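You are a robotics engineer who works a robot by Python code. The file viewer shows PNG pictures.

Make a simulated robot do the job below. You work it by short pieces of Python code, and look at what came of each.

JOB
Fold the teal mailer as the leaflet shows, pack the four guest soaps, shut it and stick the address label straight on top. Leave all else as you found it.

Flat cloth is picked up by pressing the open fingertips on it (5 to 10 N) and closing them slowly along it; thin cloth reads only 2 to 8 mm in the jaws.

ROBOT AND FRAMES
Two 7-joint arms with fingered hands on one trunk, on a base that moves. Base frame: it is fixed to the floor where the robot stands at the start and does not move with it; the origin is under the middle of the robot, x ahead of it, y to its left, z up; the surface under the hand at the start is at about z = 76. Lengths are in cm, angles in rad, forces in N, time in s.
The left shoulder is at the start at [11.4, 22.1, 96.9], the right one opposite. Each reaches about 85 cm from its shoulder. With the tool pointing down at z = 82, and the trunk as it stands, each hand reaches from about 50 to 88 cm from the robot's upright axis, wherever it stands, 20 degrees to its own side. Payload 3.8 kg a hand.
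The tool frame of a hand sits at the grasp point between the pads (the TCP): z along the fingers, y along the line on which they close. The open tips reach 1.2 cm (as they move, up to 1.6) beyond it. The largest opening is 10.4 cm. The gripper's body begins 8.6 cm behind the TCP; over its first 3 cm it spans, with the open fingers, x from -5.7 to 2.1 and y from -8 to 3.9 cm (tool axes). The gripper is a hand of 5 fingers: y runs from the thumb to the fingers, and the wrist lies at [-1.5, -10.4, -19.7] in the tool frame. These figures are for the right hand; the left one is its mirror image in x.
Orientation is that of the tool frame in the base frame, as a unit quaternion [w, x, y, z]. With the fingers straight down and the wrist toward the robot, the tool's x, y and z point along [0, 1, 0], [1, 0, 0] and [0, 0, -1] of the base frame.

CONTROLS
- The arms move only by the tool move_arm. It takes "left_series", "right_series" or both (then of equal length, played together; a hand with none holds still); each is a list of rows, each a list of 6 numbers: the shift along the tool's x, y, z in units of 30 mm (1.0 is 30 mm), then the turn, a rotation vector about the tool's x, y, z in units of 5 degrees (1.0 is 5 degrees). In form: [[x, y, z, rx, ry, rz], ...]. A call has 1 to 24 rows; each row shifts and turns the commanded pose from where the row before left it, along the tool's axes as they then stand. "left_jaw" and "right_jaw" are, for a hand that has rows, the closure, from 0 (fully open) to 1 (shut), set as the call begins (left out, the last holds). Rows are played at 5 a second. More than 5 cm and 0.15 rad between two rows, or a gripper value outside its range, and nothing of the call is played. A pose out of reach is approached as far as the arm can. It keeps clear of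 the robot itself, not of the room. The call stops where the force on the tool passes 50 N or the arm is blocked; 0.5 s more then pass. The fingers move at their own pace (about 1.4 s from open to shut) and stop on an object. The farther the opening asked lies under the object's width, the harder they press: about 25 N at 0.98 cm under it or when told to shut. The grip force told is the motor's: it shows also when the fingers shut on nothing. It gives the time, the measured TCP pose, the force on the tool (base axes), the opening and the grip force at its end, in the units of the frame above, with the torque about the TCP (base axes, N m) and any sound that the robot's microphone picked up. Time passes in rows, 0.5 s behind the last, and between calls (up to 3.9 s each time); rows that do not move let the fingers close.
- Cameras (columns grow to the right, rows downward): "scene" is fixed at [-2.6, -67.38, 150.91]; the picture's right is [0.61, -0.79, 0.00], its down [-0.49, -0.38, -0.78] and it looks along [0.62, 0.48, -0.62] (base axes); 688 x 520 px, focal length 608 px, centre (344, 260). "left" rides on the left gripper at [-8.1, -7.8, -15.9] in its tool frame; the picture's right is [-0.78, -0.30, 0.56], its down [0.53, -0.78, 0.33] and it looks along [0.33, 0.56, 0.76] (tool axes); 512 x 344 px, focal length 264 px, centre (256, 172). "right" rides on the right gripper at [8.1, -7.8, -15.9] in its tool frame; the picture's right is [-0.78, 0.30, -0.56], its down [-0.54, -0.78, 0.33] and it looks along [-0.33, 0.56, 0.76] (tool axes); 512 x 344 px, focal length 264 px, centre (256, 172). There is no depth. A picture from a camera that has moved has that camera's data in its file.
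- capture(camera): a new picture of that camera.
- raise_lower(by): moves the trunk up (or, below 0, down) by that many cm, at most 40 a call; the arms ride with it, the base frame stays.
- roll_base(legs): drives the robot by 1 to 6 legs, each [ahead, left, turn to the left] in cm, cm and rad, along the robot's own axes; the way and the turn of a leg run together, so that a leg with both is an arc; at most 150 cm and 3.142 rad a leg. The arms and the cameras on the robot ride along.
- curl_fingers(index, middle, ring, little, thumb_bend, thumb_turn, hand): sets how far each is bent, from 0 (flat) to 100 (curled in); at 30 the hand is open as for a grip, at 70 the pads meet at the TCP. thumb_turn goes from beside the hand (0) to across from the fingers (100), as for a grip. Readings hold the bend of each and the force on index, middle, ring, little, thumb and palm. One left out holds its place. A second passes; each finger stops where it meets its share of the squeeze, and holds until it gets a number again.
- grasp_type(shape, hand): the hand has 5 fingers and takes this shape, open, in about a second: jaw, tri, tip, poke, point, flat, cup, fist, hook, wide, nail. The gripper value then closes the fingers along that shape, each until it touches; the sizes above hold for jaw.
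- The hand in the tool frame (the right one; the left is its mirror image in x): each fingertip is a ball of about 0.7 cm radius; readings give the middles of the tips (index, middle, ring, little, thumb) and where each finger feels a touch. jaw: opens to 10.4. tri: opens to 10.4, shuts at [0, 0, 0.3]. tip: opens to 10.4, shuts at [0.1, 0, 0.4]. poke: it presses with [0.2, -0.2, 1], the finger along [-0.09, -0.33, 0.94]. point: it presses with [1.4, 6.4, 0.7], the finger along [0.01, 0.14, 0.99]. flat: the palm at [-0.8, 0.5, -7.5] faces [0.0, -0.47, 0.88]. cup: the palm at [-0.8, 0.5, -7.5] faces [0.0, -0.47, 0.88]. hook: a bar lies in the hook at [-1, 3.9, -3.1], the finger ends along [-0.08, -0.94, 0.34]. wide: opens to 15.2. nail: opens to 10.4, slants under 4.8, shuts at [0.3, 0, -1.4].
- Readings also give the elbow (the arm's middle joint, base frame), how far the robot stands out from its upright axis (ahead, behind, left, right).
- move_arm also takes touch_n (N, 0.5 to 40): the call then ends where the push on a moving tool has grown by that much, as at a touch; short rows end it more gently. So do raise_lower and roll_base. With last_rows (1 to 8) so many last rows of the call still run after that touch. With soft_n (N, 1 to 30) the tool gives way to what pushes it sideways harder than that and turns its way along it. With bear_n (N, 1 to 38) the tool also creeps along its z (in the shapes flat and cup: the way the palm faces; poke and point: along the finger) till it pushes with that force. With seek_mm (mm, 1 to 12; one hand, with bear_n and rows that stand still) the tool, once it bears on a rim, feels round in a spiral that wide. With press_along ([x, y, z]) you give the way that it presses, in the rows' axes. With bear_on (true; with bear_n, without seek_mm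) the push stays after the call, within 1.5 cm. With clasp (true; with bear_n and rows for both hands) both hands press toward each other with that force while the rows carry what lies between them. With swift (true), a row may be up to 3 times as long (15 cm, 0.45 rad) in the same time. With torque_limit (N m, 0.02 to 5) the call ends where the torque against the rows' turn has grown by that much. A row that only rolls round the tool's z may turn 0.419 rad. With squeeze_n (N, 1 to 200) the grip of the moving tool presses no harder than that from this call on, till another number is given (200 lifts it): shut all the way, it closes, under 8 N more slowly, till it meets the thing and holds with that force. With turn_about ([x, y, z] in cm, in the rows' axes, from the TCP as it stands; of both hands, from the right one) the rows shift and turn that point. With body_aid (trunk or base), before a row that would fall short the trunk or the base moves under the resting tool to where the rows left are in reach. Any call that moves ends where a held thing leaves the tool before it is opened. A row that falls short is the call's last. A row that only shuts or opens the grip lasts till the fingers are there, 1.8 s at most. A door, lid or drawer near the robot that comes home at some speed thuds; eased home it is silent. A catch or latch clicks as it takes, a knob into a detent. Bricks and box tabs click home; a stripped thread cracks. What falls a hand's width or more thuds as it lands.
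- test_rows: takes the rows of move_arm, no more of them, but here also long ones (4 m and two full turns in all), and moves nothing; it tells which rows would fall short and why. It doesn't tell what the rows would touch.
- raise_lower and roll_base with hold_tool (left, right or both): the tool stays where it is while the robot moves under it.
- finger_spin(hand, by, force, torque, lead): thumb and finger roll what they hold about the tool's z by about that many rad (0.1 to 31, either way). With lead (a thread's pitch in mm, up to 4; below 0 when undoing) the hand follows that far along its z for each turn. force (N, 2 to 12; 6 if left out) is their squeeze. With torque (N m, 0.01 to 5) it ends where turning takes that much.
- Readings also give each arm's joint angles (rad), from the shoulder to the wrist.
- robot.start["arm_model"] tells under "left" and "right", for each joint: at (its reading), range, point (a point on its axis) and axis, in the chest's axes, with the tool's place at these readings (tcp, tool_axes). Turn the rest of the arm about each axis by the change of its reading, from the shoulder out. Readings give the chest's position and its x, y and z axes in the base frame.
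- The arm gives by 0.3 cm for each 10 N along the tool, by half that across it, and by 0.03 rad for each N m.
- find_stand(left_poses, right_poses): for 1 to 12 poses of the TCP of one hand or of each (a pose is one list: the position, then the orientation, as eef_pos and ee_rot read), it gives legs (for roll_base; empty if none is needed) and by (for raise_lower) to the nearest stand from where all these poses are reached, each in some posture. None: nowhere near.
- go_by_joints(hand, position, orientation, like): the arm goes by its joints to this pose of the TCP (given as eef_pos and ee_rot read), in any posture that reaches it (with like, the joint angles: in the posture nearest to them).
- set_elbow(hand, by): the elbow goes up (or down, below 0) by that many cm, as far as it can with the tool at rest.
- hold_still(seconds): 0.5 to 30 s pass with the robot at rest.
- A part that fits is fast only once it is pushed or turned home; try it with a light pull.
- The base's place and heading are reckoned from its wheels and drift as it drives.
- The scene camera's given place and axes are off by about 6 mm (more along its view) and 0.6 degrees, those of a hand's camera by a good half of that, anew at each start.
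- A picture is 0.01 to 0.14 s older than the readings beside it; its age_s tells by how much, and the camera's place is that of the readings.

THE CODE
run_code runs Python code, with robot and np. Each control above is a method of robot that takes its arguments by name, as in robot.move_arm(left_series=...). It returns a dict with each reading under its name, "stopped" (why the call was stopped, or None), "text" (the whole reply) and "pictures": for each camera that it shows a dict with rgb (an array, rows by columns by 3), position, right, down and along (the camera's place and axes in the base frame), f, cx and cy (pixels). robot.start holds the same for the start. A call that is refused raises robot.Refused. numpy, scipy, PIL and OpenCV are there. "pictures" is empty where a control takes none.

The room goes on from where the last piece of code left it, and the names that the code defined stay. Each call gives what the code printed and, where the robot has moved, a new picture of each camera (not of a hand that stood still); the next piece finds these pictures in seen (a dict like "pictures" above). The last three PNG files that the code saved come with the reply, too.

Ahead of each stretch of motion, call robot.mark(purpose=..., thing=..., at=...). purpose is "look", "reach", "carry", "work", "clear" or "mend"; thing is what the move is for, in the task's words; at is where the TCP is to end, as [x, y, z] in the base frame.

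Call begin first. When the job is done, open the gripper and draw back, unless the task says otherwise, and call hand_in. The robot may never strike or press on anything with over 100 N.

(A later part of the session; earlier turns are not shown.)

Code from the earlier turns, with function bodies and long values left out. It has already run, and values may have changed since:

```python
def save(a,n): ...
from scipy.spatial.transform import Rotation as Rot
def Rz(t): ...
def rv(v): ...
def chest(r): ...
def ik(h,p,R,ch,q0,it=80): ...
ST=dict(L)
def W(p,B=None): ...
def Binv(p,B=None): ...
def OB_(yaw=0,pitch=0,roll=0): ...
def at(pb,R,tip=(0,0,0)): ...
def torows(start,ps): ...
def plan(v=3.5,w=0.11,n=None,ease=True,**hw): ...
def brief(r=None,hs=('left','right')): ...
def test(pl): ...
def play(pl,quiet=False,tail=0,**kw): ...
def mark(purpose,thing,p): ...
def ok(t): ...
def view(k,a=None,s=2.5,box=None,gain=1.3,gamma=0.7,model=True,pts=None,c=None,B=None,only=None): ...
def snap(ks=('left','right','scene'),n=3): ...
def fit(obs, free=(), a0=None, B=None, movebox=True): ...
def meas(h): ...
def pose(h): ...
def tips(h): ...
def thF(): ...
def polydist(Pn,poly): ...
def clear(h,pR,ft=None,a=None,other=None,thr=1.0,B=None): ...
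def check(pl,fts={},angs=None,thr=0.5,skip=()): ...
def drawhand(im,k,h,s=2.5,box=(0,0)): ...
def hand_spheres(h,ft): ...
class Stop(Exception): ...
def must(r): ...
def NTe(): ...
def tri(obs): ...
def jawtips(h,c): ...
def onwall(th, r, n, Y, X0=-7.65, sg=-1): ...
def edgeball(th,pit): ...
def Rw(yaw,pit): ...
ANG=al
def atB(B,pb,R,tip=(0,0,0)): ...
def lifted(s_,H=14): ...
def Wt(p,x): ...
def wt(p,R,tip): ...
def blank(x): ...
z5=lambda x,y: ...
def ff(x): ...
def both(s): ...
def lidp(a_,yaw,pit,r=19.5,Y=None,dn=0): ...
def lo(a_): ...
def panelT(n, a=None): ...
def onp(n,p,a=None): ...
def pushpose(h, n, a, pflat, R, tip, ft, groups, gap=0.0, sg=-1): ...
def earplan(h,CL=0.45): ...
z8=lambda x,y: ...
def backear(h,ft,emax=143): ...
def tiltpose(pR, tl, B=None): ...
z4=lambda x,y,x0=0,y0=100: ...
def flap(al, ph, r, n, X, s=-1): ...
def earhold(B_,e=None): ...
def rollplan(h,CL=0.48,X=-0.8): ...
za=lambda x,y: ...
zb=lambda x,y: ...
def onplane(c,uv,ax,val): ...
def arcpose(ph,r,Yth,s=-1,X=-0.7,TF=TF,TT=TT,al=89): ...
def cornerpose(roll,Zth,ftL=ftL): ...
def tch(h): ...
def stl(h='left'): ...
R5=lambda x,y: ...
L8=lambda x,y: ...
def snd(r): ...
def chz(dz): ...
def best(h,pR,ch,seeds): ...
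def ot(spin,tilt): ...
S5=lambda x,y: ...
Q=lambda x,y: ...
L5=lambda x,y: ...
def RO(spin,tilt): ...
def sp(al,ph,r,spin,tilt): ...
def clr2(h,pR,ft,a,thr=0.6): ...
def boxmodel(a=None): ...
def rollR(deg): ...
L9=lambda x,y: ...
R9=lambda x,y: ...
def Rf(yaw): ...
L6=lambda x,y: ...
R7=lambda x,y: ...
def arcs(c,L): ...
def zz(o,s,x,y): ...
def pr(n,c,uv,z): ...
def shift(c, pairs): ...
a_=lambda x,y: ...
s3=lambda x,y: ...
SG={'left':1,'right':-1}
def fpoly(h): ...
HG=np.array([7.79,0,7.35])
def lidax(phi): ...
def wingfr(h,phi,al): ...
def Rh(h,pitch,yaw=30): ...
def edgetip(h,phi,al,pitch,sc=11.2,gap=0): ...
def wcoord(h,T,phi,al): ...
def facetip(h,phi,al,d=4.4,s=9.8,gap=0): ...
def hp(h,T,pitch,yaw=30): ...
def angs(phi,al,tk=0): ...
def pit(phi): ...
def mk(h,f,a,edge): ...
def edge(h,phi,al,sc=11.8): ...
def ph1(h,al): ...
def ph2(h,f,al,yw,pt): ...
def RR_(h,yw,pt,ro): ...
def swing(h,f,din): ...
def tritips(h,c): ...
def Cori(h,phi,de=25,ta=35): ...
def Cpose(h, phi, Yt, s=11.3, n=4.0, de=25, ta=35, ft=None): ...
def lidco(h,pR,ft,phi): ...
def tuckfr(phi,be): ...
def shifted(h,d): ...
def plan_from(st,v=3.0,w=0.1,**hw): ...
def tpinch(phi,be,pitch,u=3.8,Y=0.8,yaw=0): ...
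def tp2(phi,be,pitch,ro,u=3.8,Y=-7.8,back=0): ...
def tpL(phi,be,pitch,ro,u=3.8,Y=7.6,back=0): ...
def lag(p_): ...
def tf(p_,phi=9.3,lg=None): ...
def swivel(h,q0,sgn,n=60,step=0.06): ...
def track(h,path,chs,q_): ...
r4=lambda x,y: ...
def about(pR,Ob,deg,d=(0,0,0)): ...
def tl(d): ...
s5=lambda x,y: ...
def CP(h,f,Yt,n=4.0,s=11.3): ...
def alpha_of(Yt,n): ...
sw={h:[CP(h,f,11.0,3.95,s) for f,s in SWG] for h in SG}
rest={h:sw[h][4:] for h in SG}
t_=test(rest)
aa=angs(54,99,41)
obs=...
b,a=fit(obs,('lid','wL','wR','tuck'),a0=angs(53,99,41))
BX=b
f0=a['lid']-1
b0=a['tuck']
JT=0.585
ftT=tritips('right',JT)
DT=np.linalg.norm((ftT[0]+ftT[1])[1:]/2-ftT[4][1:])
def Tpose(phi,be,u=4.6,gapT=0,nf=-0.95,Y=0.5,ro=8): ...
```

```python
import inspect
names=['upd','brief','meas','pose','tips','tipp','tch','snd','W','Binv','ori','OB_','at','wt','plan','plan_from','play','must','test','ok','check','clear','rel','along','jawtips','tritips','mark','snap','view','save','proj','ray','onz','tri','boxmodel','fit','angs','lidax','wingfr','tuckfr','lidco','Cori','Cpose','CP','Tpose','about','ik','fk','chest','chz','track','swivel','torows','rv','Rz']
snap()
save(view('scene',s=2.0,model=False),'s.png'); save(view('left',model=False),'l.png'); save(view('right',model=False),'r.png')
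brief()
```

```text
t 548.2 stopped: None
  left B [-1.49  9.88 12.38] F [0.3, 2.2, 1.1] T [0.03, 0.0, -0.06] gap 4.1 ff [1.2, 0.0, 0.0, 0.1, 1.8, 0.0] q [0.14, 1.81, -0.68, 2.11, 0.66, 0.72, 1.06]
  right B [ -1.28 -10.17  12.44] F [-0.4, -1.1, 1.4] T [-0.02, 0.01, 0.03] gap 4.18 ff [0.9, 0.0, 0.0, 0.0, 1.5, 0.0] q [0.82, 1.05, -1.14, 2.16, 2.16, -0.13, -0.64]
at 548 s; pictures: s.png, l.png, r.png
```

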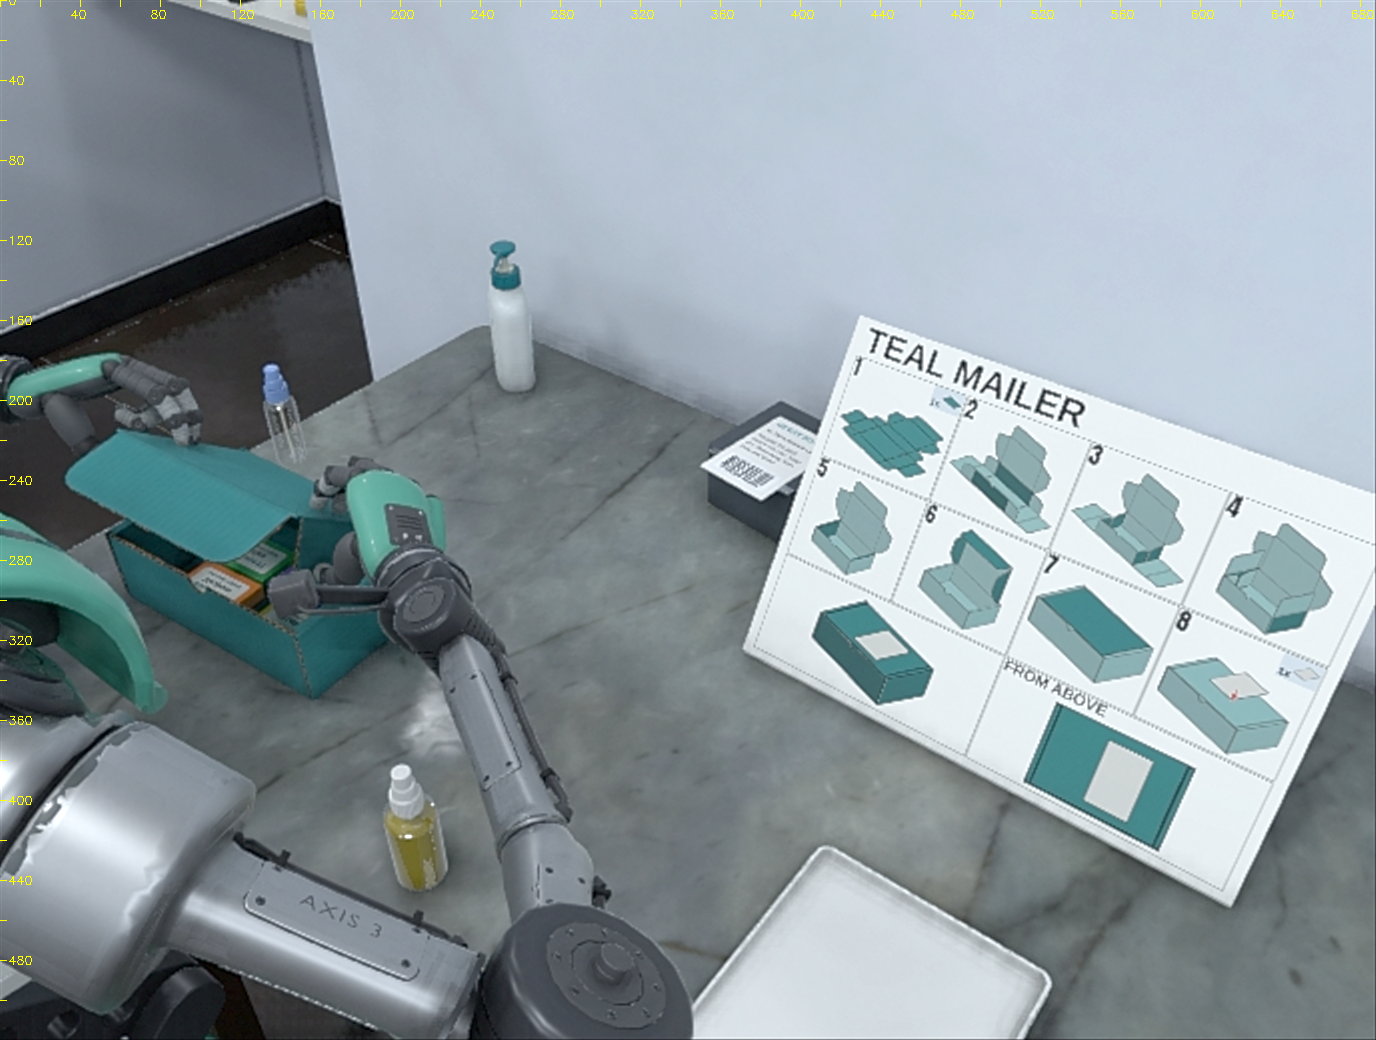

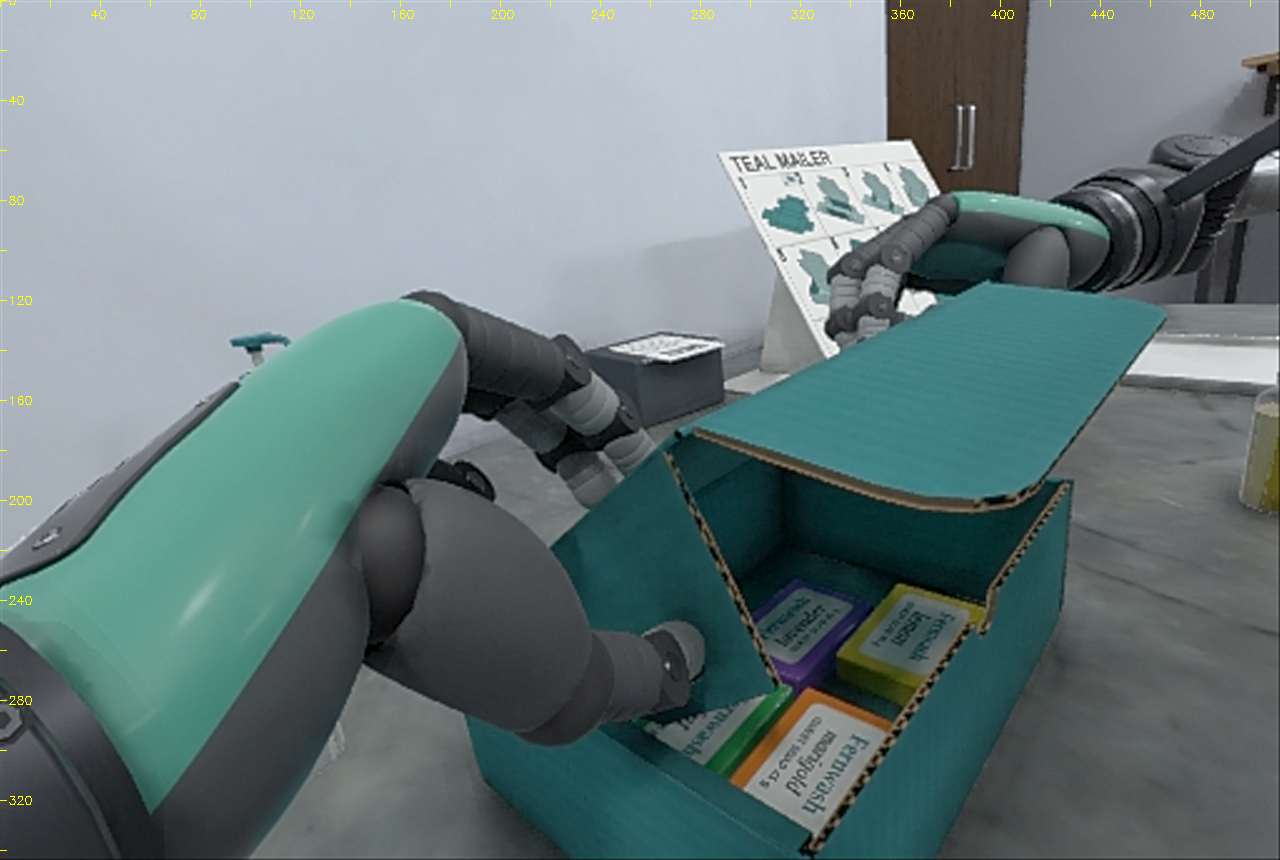

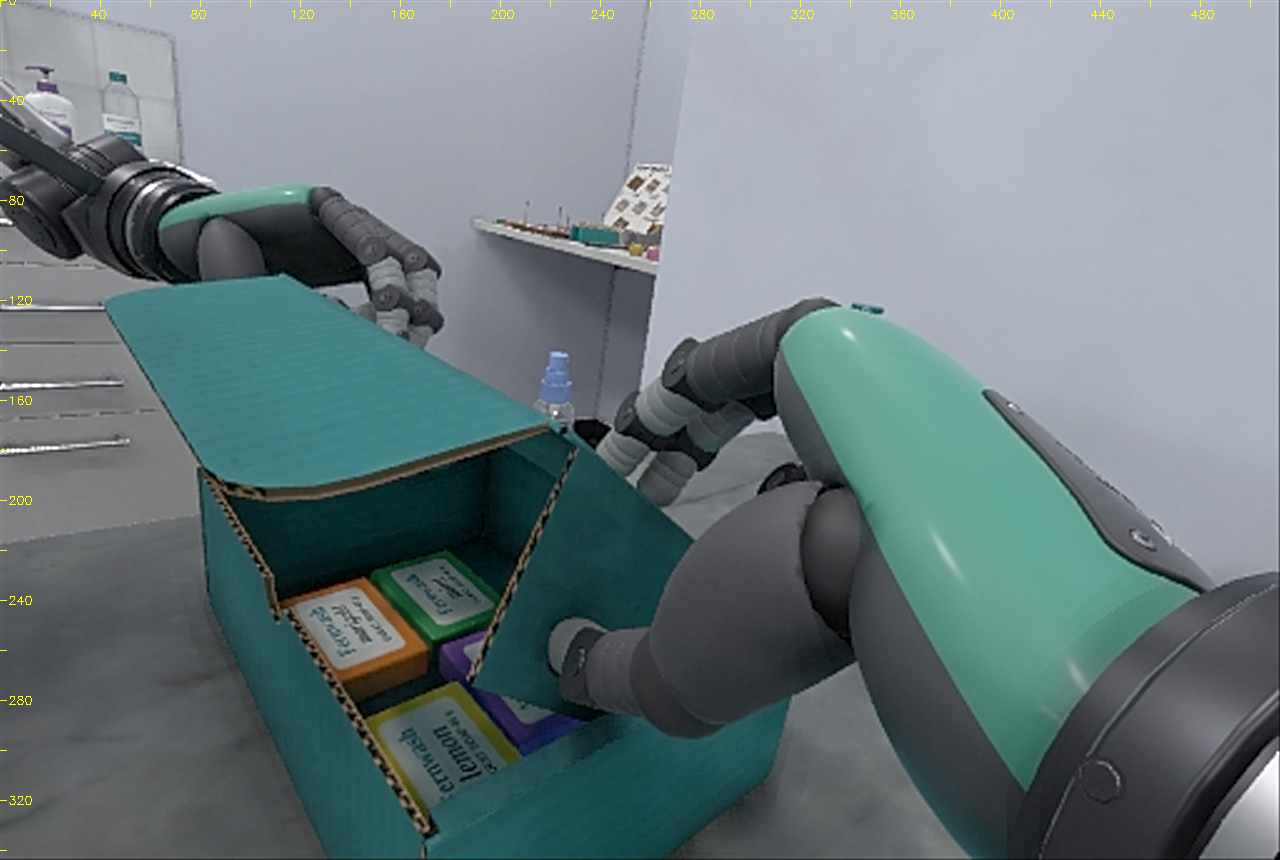

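```python
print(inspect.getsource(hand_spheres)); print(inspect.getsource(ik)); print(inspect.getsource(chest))
print(ST['text'][:2500])
def Tp(phi,be,J,u=4.6,gapT=0,nf=-0.95,Y=0.5,ro=8,yaw=0):
    ft=tritips('right',J); D=ft[0][1]-ft[4][1]
    s_,n_=lidax(phi); O_,t_,m_=tuckfr(phi,be); th=O_+u*t_+(0.9+gapT)*m_+[0,Y,0]
    n=(th-HG)@n_; dn=nf-n; ds=-np.sqrt(D**2-dn**2); y=(ds*s_+dn*n_)/D
    pt=np.degrees(np.arctan2(y[2],y[0]))
    return at(th,OB_(yaw,pt,ro),ft[4]),pt,(th-HG)@s_+ds
for J in (0.585,0.45,0.35,0.25):
    ft=tritips('right',J); print('J',J,'D',round(ft[0][1]-ft[4][1],2))
    for phi,be in ((53,45),(53,60),(53,80),(53,95),(55,108),(62,108),(68,108)):
        pR,pt,sf=Tp(phi,be,J); wr=pR[0]+pR[1]@np.array([-1.5,-10.4,-19.7])
        print('  ',phi,be,'pitch %.0f sf %.1f'%(pt,sf),'wrist',wr.round(1),clear('right',pR,ft,angs(phi,90,be),None,0.8))
```

```text
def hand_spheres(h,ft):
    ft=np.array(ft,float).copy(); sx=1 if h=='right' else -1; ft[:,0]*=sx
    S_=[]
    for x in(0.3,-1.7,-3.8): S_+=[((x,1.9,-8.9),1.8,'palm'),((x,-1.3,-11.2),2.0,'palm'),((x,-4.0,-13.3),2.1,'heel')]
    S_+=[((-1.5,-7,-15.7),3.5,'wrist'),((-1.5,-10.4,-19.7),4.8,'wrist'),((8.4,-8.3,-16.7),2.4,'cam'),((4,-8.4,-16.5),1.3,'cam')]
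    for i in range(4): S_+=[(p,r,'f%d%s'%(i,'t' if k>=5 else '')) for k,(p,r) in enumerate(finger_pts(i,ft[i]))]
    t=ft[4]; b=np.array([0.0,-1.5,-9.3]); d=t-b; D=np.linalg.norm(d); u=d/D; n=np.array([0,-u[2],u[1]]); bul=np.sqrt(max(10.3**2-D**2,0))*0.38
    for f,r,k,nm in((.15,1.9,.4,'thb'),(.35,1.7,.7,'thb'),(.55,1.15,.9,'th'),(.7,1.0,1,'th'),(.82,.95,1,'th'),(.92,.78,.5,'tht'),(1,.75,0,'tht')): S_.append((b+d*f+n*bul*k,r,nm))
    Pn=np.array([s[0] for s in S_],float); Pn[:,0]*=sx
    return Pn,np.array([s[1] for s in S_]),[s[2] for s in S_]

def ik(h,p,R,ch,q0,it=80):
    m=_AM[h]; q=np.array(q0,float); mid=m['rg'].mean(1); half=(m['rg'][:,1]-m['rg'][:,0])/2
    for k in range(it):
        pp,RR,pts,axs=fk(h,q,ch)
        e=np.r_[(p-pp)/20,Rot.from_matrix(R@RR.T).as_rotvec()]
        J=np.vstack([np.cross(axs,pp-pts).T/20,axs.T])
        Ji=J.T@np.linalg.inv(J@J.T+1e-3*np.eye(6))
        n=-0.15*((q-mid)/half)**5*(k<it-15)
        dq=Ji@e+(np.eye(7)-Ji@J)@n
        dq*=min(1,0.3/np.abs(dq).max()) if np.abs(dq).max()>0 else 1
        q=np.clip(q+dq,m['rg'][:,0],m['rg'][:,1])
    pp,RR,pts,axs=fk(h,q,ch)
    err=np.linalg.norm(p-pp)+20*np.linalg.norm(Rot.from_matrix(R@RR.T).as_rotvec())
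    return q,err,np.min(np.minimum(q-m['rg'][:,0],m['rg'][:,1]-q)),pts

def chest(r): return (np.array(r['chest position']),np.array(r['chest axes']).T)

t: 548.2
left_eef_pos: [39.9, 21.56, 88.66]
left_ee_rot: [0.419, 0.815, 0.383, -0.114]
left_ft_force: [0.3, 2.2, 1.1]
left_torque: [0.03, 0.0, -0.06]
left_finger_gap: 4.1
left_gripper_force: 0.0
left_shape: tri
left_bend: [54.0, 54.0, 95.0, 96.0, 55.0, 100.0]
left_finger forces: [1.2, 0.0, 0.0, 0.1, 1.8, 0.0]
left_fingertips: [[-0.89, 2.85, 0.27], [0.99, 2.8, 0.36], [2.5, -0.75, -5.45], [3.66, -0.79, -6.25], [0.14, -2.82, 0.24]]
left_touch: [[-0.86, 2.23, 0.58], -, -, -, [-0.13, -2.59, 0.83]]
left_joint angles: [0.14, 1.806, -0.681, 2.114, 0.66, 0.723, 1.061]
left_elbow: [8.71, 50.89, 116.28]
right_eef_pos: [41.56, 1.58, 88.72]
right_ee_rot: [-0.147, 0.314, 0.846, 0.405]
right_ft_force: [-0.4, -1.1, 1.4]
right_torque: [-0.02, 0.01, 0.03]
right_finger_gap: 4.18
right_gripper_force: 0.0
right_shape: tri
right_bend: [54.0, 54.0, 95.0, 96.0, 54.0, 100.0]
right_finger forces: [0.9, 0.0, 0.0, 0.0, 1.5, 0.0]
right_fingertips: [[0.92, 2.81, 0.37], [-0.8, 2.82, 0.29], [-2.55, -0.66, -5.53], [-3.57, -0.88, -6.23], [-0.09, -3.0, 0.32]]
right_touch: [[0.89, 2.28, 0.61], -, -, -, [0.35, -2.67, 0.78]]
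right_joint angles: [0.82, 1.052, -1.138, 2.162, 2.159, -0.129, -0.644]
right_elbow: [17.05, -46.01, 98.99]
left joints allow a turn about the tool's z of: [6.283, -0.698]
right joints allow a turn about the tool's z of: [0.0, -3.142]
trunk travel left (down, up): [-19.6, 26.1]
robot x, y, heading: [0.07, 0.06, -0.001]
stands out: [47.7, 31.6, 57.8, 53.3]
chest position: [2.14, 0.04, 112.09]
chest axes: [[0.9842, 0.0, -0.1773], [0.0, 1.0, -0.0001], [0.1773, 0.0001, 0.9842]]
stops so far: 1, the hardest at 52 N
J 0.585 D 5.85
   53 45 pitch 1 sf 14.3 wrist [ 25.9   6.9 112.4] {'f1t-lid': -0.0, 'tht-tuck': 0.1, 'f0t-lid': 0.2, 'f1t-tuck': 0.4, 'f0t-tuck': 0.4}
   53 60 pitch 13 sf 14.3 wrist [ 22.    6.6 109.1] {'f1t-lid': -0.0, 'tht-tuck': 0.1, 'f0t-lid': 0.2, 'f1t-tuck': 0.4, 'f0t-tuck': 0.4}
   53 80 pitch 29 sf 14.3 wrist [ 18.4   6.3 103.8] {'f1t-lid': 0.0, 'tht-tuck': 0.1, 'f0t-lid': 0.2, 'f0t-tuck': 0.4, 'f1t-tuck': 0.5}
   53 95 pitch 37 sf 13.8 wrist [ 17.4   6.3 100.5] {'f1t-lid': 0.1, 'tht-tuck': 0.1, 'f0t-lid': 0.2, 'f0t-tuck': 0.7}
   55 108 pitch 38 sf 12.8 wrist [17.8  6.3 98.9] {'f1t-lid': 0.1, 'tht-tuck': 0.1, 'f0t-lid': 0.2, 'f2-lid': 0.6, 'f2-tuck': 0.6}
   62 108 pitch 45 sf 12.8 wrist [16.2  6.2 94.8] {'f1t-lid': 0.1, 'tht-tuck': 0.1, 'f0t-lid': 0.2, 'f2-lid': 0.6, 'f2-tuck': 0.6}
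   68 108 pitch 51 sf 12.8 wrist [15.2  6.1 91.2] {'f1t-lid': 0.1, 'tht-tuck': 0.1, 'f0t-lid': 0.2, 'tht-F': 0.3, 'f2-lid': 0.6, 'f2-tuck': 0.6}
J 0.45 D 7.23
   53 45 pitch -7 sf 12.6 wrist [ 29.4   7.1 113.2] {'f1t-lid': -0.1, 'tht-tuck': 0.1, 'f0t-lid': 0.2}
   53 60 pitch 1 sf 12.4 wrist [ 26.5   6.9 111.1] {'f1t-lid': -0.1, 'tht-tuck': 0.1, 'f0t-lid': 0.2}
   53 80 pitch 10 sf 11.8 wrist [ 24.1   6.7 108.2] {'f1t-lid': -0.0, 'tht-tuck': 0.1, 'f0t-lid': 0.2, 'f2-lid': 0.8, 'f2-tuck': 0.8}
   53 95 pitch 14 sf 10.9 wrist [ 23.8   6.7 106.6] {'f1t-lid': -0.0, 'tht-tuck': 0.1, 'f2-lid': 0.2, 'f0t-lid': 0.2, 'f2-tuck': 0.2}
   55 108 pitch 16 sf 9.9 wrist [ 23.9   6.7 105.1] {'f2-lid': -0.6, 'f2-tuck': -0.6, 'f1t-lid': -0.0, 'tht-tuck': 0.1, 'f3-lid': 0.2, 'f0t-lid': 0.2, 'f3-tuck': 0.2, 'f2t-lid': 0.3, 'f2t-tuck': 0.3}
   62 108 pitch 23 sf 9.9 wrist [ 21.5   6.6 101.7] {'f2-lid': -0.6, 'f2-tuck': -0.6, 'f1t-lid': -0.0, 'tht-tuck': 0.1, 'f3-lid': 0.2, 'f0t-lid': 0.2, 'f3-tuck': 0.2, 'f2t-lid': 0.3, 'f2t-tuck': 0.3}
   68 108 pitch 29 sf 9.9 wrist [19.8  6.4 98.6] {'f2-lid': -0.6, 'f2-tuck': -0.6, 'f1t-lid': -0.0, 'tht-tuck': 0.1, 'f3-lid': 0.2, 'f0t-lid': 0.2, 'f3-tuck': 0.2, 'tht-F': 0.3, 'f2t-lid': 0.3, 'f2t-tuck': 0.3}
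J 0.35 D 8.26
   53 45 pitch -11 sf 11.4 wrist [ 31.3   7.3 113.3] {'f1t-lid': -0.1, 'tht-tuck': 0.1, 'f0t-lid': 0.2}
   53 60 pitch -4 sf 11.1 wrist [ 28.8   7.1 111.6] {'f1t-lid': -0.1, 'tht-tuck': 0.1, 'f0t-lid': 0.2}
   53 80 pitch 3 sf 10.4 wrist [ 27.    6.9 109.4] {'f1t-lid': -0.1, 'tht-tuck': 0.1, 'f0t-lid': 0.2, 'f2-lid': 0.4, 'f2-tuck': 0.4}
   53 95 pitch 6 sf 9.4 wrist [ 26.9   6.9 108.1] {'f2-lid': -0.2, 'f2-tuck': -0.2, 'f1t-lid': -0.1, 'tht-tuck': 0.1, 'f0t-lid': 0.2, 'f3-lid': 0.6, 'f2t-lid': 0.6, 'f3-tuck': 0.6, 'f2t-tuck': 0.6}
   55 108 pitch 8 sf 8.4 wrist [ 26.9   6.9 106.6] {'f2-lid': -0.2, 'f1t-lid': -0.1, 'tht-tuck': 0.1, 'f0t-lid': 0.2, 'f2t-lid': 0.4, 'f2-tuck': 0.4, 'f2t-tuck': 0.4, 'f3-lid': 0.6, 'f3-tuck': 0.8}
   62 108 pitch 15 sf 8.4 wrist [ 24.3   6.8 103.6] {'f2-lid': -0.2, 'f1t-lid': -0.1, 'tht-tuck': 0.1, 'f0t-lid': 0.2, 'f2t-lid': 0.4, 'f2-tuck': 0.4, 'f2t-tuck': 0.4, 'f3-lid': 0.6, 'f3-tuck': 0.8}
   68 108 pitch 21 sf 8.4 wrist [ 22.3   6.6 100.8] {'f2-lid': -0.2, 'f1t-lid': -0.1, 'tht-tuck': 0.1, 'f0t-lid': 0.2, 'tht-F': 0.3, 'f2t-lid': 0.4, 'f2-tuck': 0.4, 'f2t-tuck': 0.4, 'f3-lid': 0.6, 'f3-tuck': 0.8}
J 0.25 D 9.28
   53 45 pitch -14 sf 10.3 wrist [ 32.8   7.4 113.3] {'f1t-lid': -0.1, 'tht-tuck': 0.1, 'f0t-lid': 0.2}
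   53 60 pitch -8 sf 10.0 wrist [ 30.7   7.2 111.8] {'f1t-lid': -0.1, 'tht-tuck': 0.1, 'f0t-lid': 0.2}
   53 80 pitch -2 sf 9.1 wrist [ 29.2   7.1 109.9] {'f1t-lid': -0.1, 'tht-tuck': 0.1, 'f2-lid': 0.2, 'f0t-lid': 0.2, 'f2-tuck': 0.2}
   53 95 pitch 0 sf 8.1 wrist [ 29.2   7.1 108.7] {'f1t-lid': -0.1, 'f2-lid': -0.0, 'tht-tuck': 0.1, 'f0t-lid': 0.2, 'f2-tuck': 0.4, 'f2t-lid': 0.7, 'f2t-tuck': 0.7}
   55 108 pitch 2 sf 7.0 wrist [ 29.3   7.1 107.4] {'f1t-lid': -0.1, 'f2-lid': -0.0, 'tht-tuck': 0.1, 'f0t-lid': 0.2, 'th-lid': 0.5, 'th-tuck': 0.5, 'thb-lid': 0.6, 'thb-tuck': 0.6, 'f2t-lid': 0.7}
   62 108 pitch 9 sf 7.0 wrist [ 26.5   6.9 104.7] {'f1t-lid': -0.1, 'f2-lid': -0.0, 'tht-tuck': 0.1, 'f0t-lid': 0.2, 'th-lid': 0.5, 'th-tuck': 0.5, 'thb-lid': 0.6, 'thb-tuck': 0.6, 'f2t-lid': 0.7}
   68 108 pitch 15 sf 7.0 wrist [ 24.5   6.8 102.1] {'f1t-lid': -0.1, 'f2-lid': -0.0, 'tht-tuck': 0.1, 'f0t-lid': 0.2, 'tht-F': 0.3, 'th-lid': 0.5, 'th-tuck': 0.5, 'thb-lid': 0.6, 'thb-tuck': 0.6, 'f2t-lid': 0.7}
at 548 s; pictures: none, as the robot has not moved
```

```python
SEQ=((53,45),(53,60),(53,80),(53,95),(55,108),(62,108),(68,108))
def Tp2(phi,be,J,u=4.6,gapT=0,nf=-0.9,Y=0.5,ro=8,yaw=0):
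    # thumb on the tuck; pitch solved so that the nearer of index/middle is nf from the lid
    ft=tritips('right',J); s_,n_=lidax(phi); O_,t_,m_=tuckfr(phi,be); th=O_+u*t_+(0.9+gapT)*m_+[0,Y,0]
    lo,hi=-40,80
    for _ in range(30):
        pt=(lo+hi)/2; pR=at(th,OB_(yaw,pt,ro),ft[4]); P=Binv(ft[:2]@pR[1].T+pR[0])-HG
        if (P@n_).max()>nf: lo=pt
        else: hi=pt
    return pR,pt,(P@s_).round(1)
p0,R0=pose('right')
for J,ro,yaw,Y in ((0.585,8,0,0.5),(0.53,0,0,0.5),(0.53,0,20,-1),(0.53,0,35,-1)):
    ft=tritips('right',J); print('== J',J,'ro',ro,'yaw',yaw)
    path=[(p0+Rz(BX['th'])@np.array([0,-1.3,0]),R0),(p0+Rz(BX['th'])@np.array([0,-2,8]),R0),Tp2(53,45,J,gapT=2,nf=-3,Y=Y,ro=ro,yaw=yaw)[0]]
    for phi,be in SEQ:
        pR,pt,sf=Tp2(phi,be,J,Y=Y,ro=ro,yaw=yaw); wr=pR[0]+pR[1]@np.array([-1.5,-10.4,-19.7]); path.append(pR)
        print('  ',phi,be,'pitch %.0f'%pt,sf,'wrist',wr.round(1),clear('right',pR,ft,angs(phi,90,be),None,0.7))
    r=robot.test_rows(right_series=torows(pose('right'),path)); print(r['text'])
```

```text
== J 0.585 ro 8 yaw 0
   53 45 pitch 2 [14.4 14.2] wrist [ 25.3   6.8 112.2] {'f1t-lid': 0.1, 'tht-tuck': 0.1, 'f0t-lid': 0.3, 'f1t-tuck': 0.4, 'f0t-tuck': 0.5}
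   53 60 pitch 15 [14.5 14.3] wrist [ 21.5   6.5 108.7] {'f1t-lid': 0.1, 'tht-tuck': 0.1, 'f0t-lid': 0.3, 'f1t-tuck': 0.4, 'f0t-tuck': 0.4}
   53 80 pitch 30 [14.4 14.2] wrist [ 18.1   6.3 103.4] {'f1t-lid': 0.1, 'tht-tuck': 0.1, 'f0t-lid': 0.2, 'f1t-tuck': 0.4, 'f0t-tuck': 0.4}
   53 95 pitch 38 [14.  13.7] wrist [ 17.2   6.2 100.2] {'f1t-lid': 0.1, 'tht-tuck': 0.1, 'f0t-lid': 0.2, 'f0t-tuck': 0.6}
   55 108 pitch 39 [12.9 12.6] wrist [17.6  6.3 98.5] {'f1t-lid': 0.1, 'tht-tuck': 0.1, 'f0t-lid': 0.2, 'f2-lid': 0.6, 'f2-tuck': 0.6}
   62 108 pitch 46 [12.9 12.6] wrist [16.   6.1 94.4] {'f1t-lid': 0.1, 'tht-tuck': 0.1, 'f0t-lid': 0.2, 'f2-lid': 0.6, 'f2-tuck': 0.6}
   68 108 pitch 52 [12.9 12.6] wrist [15.1  6.1 90.8] {'f1t-lid': 0.1, 'tht-tuck': 0.1, 'f0t-lid': 0.2, 'tht-F': 0.3, 'f2-lid': 0.6, 'f2-tuck': 0.6}
right hand would fall short: row 7 (row 7: the arm would meet the robot's body; short by 0.9 cm and 0.14 rad; another posture of the arm reaches the last pose; with body_aid the robot looks for a place from which the rows are in reach)
right fingertips at the last pose, as now bent (base frame): [[38.2, 12.9, 89.3], [38.4, 11.3, 89.2], [32.1, 8.3, 89.8], [31.7, 7.1, 90.0], [34.7, 11.8, 84.7]]
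== J 0.53 ro 0 yaw 0
   53 45 pitch -3 [13.5 13.6] wrist [ 27.1   9.7 113.2] {'f1t-lid': 0.1, 'f0t-lid': 0.1, 'tht-tuck': 0.1}
   53 60 pitch 8 [13.5 13.5] wrist [ 23.6   9.5 110.5] {'f1t-lid': 0.1, 'f0t-lid': 0.1, 'tht-tuck': 0.1}
   53 80 pitch 20 [13.1 13.1] wrist [ 20.6   9.3 106.6] {'f1t-lid': 0.1, 'f0t-lid': 0.1, 'tht-tuck': 0.1}
   53 95 pitch 25 [12.4 12.3] wrist [ 20.1   9.2 104.4] {'f1t-lid': 0.1, 'f0t-lid': 0.1, 'tht-tuck': 0.1}
   55 108 pitch 26 [11.3 11.3] wrist [ 20.3   9.2 102.8] {'f1t-lid': 0.1, 'f0t-lid': 0.1, 'tht-tuck': 0.1, 'f2-lid': 0.2, 'f2-tuck': 0.2}
   62 108 pitch 33 [11.3 11.3] wrist [18.1  9.1 99. ] {'f1t-lid': 0.1, 'f0t-lid': 0.1, 'tht-tuck': 0.1, 'f2-lid': 0.2, 'f2-tuck': 0.2}
   68 108 pitch 39 [11.3 11.3] wrist [16.7  9.  95.6] {'f1t-lid': 0.1, 'f0t-lid': 0.1, 'tht-tuck': 0.1, 'f2-lid': 0.2, 'f2-tuck': 0.2, 'tht-F': 0.3}
every row is in reach
right fingertips at the last pose, as now bent (base frame): [[39.4, 13.0, 88.5], [39.5, 11.3, 88.5], [33.2, 9.2, 90.8], [32.8, 8.0, 91.2], [34.9, 11.8, 84.8]]
== J 0.53 ro 0 yaw 20
   53 45 pitch 2 [14.4 13.9] wrist [ 26.9   5.7 112.7] {'f0t-lid': 0.1, 'tht-tuck': 0.1, 'f0t-tuck': 0.3, 'f1t-lid': 0.4}
   53 60 pitch 13 [14.4 13.9] wrist [ 23.6   4.2 109.6] {'f0t-lid': 0.1, 'tht-tuck': 0.1, 'f0t-tuck': 0.3, 'f1t-lid': 0.4}
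   53 80 pitch 26 [14.2 13.7] wrist [ 20.8   2.7 105. ] {'f0t-lid': 0.1, 'tht-tuck': 0.1, 'f1t-lid': 0.4, 'f0t-tuck': 0.4}
   53 95 pitch 32 [13.6 13.1] wrist [ 20.3   2.1 102.5] {'f0t-lid': 0.1, 'tht-tuck': 0.1, 'f1t-lid': 0.4}
   55 108 pitch 33 [12.5 12. ] wrist [ 20.7   2.1 101. ] {'f0t-lid': 0.1, 'tht-tuck': 0.1, 'f1t-lid': 0.4, 'f2-lid': 0.4, 'f2-tuck': 0.4}
   62 108 pitch 38 [12.3 11.8] wrist [19.2  1.6 97.5] {'f0t-lid': 0.1, 'tht-tuck': 0.1, 'f2-lid': 0.2, 'f2-tuck': 0.2, 'f1t-lid': 0.4}
   68 108 pitch 43 [12.2 11.6] wrist [18.3  1.2 94.5] {'f2-lid': -0.0, 'f2-tuck': -0.0, 'f0t-lid': 0.1, 'tht-tuck': 0.1, 'tht-F': 0.3, 'f1t-lid': 0.3}
every row is in reach
right fingertips at the last pose, as now bent (base frame): [[38.6, 13.0, 88.7], [39.2, 11.4, 88.8], [34.0, 7.2, 90.6], [33.9, 5.9, 91.1], [35.0, 10.4, 84.8]]
== J 0.53 ro 0 yaw 35
   53 45 pitch 9 [15.6 14.8] wrist [ 26.5   2.7 111.6] {'tht-tuck': 0.1, 'f0t-lid': 0.3, 'f0t-tuck': 0.3, 'f1t-lid': 0.7, 'f1t-tuck': 0.7}
   53 60 pitch 21 [15.9 15.1] wrist [ 23.7   0.3 107.8] {'tht-tuck': 0.1, 'f0t-lid': 0.5, 'f0t-tuck': 0.5, 'f1t-lid': 0.7, 'f1t-tuck': 0.7}
   53 80 pitch 37 [16.  15.1] wrist [ 21.2  -2.1 101.9] {'tht-tuck': 0.1, 'f0t-lid': 0.5, 'f0t-tuck': 0.5, 'f1t-lid': 0.7, 'f1t-tuck': 0.7}
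   53 95 pitch 46 [15.7 14.8] wrist [20.8 -3.1 98. ] {'tht-tuck': 0.1, 'f0t-lid': 0.3, 'f0t-tuck': 0.3, 'f1t-lid': 0.7, 'f1t-tuck': 0.7}
   55 108 pitch 46 [14.4 13.5] wrist [21.5 -3.  97. ] {'f0t-lid': 0.1, 'tht-tuck': 0.1, 'f0t-tuck': 0.3, 'f2-lid': 0.6, 'f2-tuck': 0.6, 'f1t-lid': 0.7}
   62 108 pitch 47 [13.8 12.9] wrist [20.9 -3.1 94.8] {'f2-lid': 0.1, 'f0t-lid': 0.1, 'f2-tuck': 0.1, 'tht-tuck': 0.1, 'f1t-lid': 0.5, 'f3-lid': 0.7, 'f3-tuck': 0.7}
   68 108 pitch 49 [13.4 12.5] wrist [20.5 -3.3 92.5] {'f2-lid': -0.2, 'f2-tuck': -0.2, 'f0t-lid': 0.1, 'tht-tuck': 0.1, 'tht-F': 0.3, 'f3-lid': 0.4, 'f3-tuck': 0.4, 'f1t-lid': 0.5}
every row is in reach
right fingertips at the last pose, as now bent (base frame): [[37.4, 13.6, 89.2], [38.4, 12.2, 89.2], [34.3, 6.7, 90.4], [34.6, 5.4, 90.8], [35.0, 10.4, 84.9]]
at 548 s; pictures: scene
```

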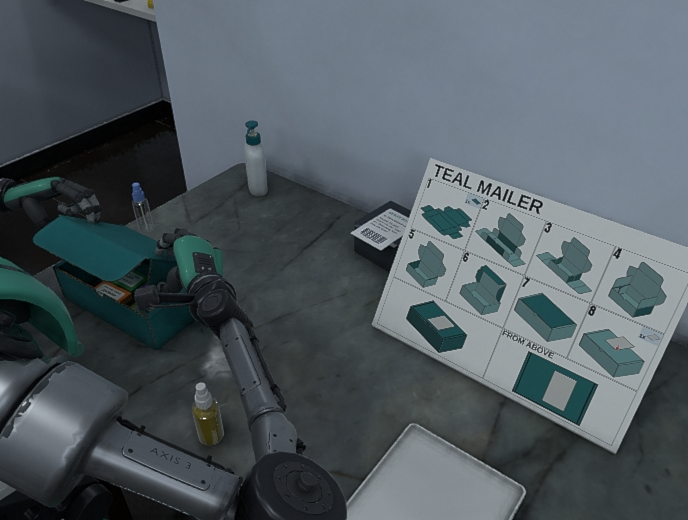

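```python
JT=0.54; ftT=tritips('right',JT); YW=10
def TP(phi,be,**k):
    k.setdefault('Y',0.0); k.setdefault('ro',0); k.setdefault('yaw',YW); return Tp2(phi,be,JT,**k)[0]
def sh(pR,d): return (pR[0]+Rz(BX['th'])@np.array(d,float),pR[1])
def mixR(Ra,Rb,t): return Ra@rv(Rot.from_matrix(Ra.T@Rb).as_rotvec()*t)
pr=pose('right'); plf=pose('left'); T0=TP(53,45,gapT=0.05,nf=-0.85)
print(Binv(T0[0]), np.degrees(np.linalg.norm(Rot.from_matrix(pr[1].T@T0[1]).as_rotvec())))
pA=plan(v=1.0,n=2,ease=False,right=[sh(pr,(0,-1.2,0))],left=[sh(plf,(0,1.2,0))])
st={h:pA[h][-1] for h in pA}
wr=[(W((-1.2,-13.0,16.0)),mixR(pr[1],T0[1],0.12)),(W((-3.0,-10.0,21.0)),mixR(pr[1],T0[1],0.45)),(W((-5.2,-2.5,21.0)),mixR(pr[1],T0[1],0.9)),sh(T0,(0,0,1.6))]
pB=plan_from(st,v=2.6,w=0.11,right=wr)
pB['right']+= [sh(T0,(0,0,0.8)),sh(T0,(0,0,0.25)),T0]
pl={'right':pA['right']+pB['right'],'left':pA['left']+[st['left']]*len(pB['right'])}
check(pl,{'right':ftT},angs(53,88,45),0.8); t=test(pl)
for i,pR in enumerate(pl['right']): print(i,Binv(pR[0]).round(1),(pR[0]+pR[1]@np.array([-1.5,-10.4,-19.7])).round(1),clear('right',pR,ftT,angs(53,88,45),(st['left'],None),0.8))
# backstop
ftK=tritips('left',0.3)
for pt in (10,20):
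  for yaw in (-84,-90,-96):
    R=OB_(yaw,pt,0); K=at((8.65,-2.0,4.8),R,ftK[0]); print(pt,yaw,Binv(ftK@R.T+K[0]).round(1)[[0,1,4]].tolist(),clear('left',K,ftK,angs(53,88,45),(T0,ftT),1.0))
```

```text
[-5.7   0.56 16.87] 62.01091519003487
check right {'tht-wR': (0.1, 0), 'f0t-lid': (0.1, 16), 'tht-tuck': (0.1, 16), 'f1t-lid': (0.2, 16), 'f1t-wR': (0.5, 1), 'f0t-tuck': (0.6, 15)}
check left {'tht-wL': (-0.3, 0), 'f1t-lid': (0.0, 0), 'f0t-lid': (0.0, 0), 'f1t-wL': (0.2, 1)}
test 17 rows: every row is in reach
left fingertips at the last pose, as now bent (base frame): [[41.2, 21.0, 90.5], [42.5, 21.9, 89.5], [40.3, 28.6, 90.3], [40.8, 29.7, 90.1], [37.8, 23.6, 86.6]]
right fingertips at the last pose, as now bent (base frame): [[38.8, 13.5, 92.6], [39.2, 11.8, 92.7], [36.4, 9.4, 98.6], [36.6, 8.3, 99.3], [33.4, 11.2, 92.9]]
0 [ -1.3 -10.8  12.4] [ 35.9 -19.9  94.2] {'tht-wR': 0.1, 'f0t-lid': 0.3, 'f1t-lid': 0.4}
1 [ -1.3 -11.4  12.4] [ 35.9 -20.5  94.2] {'f0t-lid': 0.3, 'f1t-lid': 0.4, 'f1t-wR': 0.5, 'tht-wR': 0.7}
2 [ -1.2 -12.7  14.8] [ 35.4 -21.2  98. ] {}
3 [ -1.2 -12.9  16.7] [ 34.6 -20.5 101.5] {}
4 [ -1.7 -12.3  18.6] [ 33.4 -18.8 105.2] {}
5 [ -2.3 -11.3  20.2] [ 32.1 -16.4 108.5] {}
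6 [ -2.9 -10.1  21. ] [ 30.9 -13.8 110.8] {}
7 [-3.5 -8.9 21. ] [ 29.9 -10.9 112.3] {}
8 [-4.  -7.4 21. ] [ 29.1  -7.6 113.6] {}
9 [-4.4 -5.7 21. ] [ 28.4  -4.1 114.8] {}
10 [-4.9 -4.  21. ] [ 27.9  -0.4 115.8] {}
11 [-5.3 -2.2 21. ] [ 27.5   3.3 116.6] {}
12 [-5.6 -0.4 19.5] [ 27.3   6.5 115.6] {}
13 [-5.7  0.6 18.5] [ 27.2   8.1 114.7] {}
14 [-5.7  0.6 17.7] [ 27.2   8.1 113.9] {'f0t-lid': 0.7}
15 [-5.7  0.6 17.1] [ 27.2   8.1 113.4] {'f0t-lid': 0.3, 'tht-tuck': 0.3, 'f1t-lid': 0.4, 'f0t-tuck': 0.6}
16 [-5.7  0.6 16.9] [ 27.2   8.1 113.1] {'f0t-lid': 0.1, 'tht-tuck': 0.1, 'f1t-lid': 0.2, 'f0t-tuck': 0.6}
10 -84 [[8.7, -2.0, 4.8], [10.4, -1.8, 4.8], [8.6, 6.7, 3.4]] {'th-B': -0.3, 'th-lid': -0.2, 'f0-B': -0.0, 'tht-B': -0.0, 'f0-lid': 0.0, 'f0t-B': 0.1, 'thb-lid': 0.8, 'thb-B': 0.9, 'f0t-lid': 1.0}
10 -90 [[8.7, -2.0, 4.8], [10.4, -2.0, 4.8], [9.5, 6.7, 3.4]] {'f0-B': -0.1, 'f0-lid': 0.0, 'f0t-B': 0.1, 'th-B': 0.6, 'th-lid': 0.6, 'tht-B': 0.9, 'f0t-lid': 1.0}
10 -96 [[8.7, -2.0, 4.8], [10.4, -2.2, 4.8], [10.4, 6.5, 3.4]] {'f0-B': -0.1, 'f0-lid': 0.0, 'f0t-B': 0.1, 'f0t-lid': 1.0}
20 -84 [[8.7, -2.0, 4.8], [10.4, -1.8, 4.7], [8.7, 6.3, 1.9]] {'th-B': -0.5, 'thb-B': -0.5, 'thb-lid': -0.5, 'f0-B': -0.1, 'f0-lid': -0.1, 'tht-B': 0.0, 'th-lid': 0.0, 'f0t-B': 0.1, 'f0t-lid': 1.0}
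20 -90 [[8.7, -2.0, 4.8], [10.4, -2.0, 4.7], [9.5, 6.3, 1.9]] {'f0-B': -0.1, 'f0-lid': -0.0, 'f0t-B': 0.1, 'thb-B': 0.2, 'thb-lid': 0.2, 'th-B': 0.5, 'th-lid': 0.8, 'tht-B': 1.0, 'f0t-lid': 1.0}
20 -96 [[8.7, -2.0, 4.8], [10.4, -2.2, 4.7], [10.4, 6.1, 1.9]] {'f0-B': -0.0, 'f0-lid': 0.0, 'f0t-B': 0.1, 'f0t-lid': 1.0}
at 548 s; pictures: scene
```

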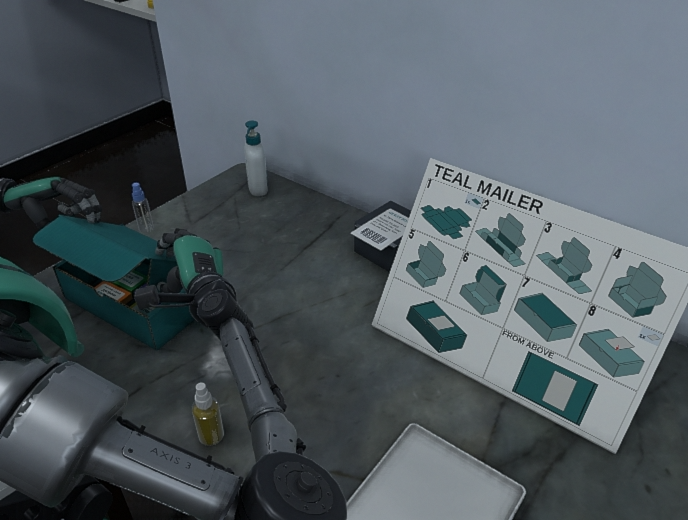

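```python
mark('reach','tuck of the teal mailer',T0[0])
r=play(pl,right_jaw=JT)
print(tips('right'),tch('right'),tch('left'))
snap()
save(view('scene',angs(53,88,45),s=4,box=(0,150,260,380)),'s.png'); save(view('left',angs(53,88,45)),'l.png'); save(view('right',angs(53,88,45)),'r.png')
```

```text
t 552.7 stopped: None
  right B [-5.74  0.61 16.97] F [-0.6, 0.1, 0.8] T [0.0, 0.02, -0.02] gap 4.9 ff [0.3, 0.0, 0.1, 0.1, 0.9, 0.0] q [1.66, 0.15, -1.46, 2.07, 0.91, -1.73, 1.58]
  left B [-1.58 11.09 12.48] F [0.7, 0.2, 1.9] T [0.01, 0.0, 0.0] gap 4.1 ff [1.5, 0.0, 0.0, 0.0, 0.0, 0.1] q [0.14, 1.83, -0.7, 2.09, 0.66, 0.77, 1.07]
   ['left_touch: [[-0.94, 2.19, 0.72], -, -, -, -]', 'right_touch: [[0.93, 2.8, 0.94], -, -, -, [-0.51, -3.53, 1.1]]', "left joints allow a turn about the tool's z of: [6.283, -0.873]", "right joints allow a turn about the tool's z of: [1.745, -4.189]", 'stops so far: 1, the hardest at 52 N']
[[-2.71  1.96 16.47]
 [-2.48  0.27 16.6 ]
 [-5.81 -2.01 22.5 ]
 [-5.84 -3.06 23.2 ]
 [-8.99  0.   16.76]] [[-3.17, 2.0, 15.96], None, None, None, [-9.16, -0.49, 15.96]] [[-0.68, 9.19, 13.82], None, None, None, None]
at 553 s; pictures: scene, right, left, s.png, l.png, r.png
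```

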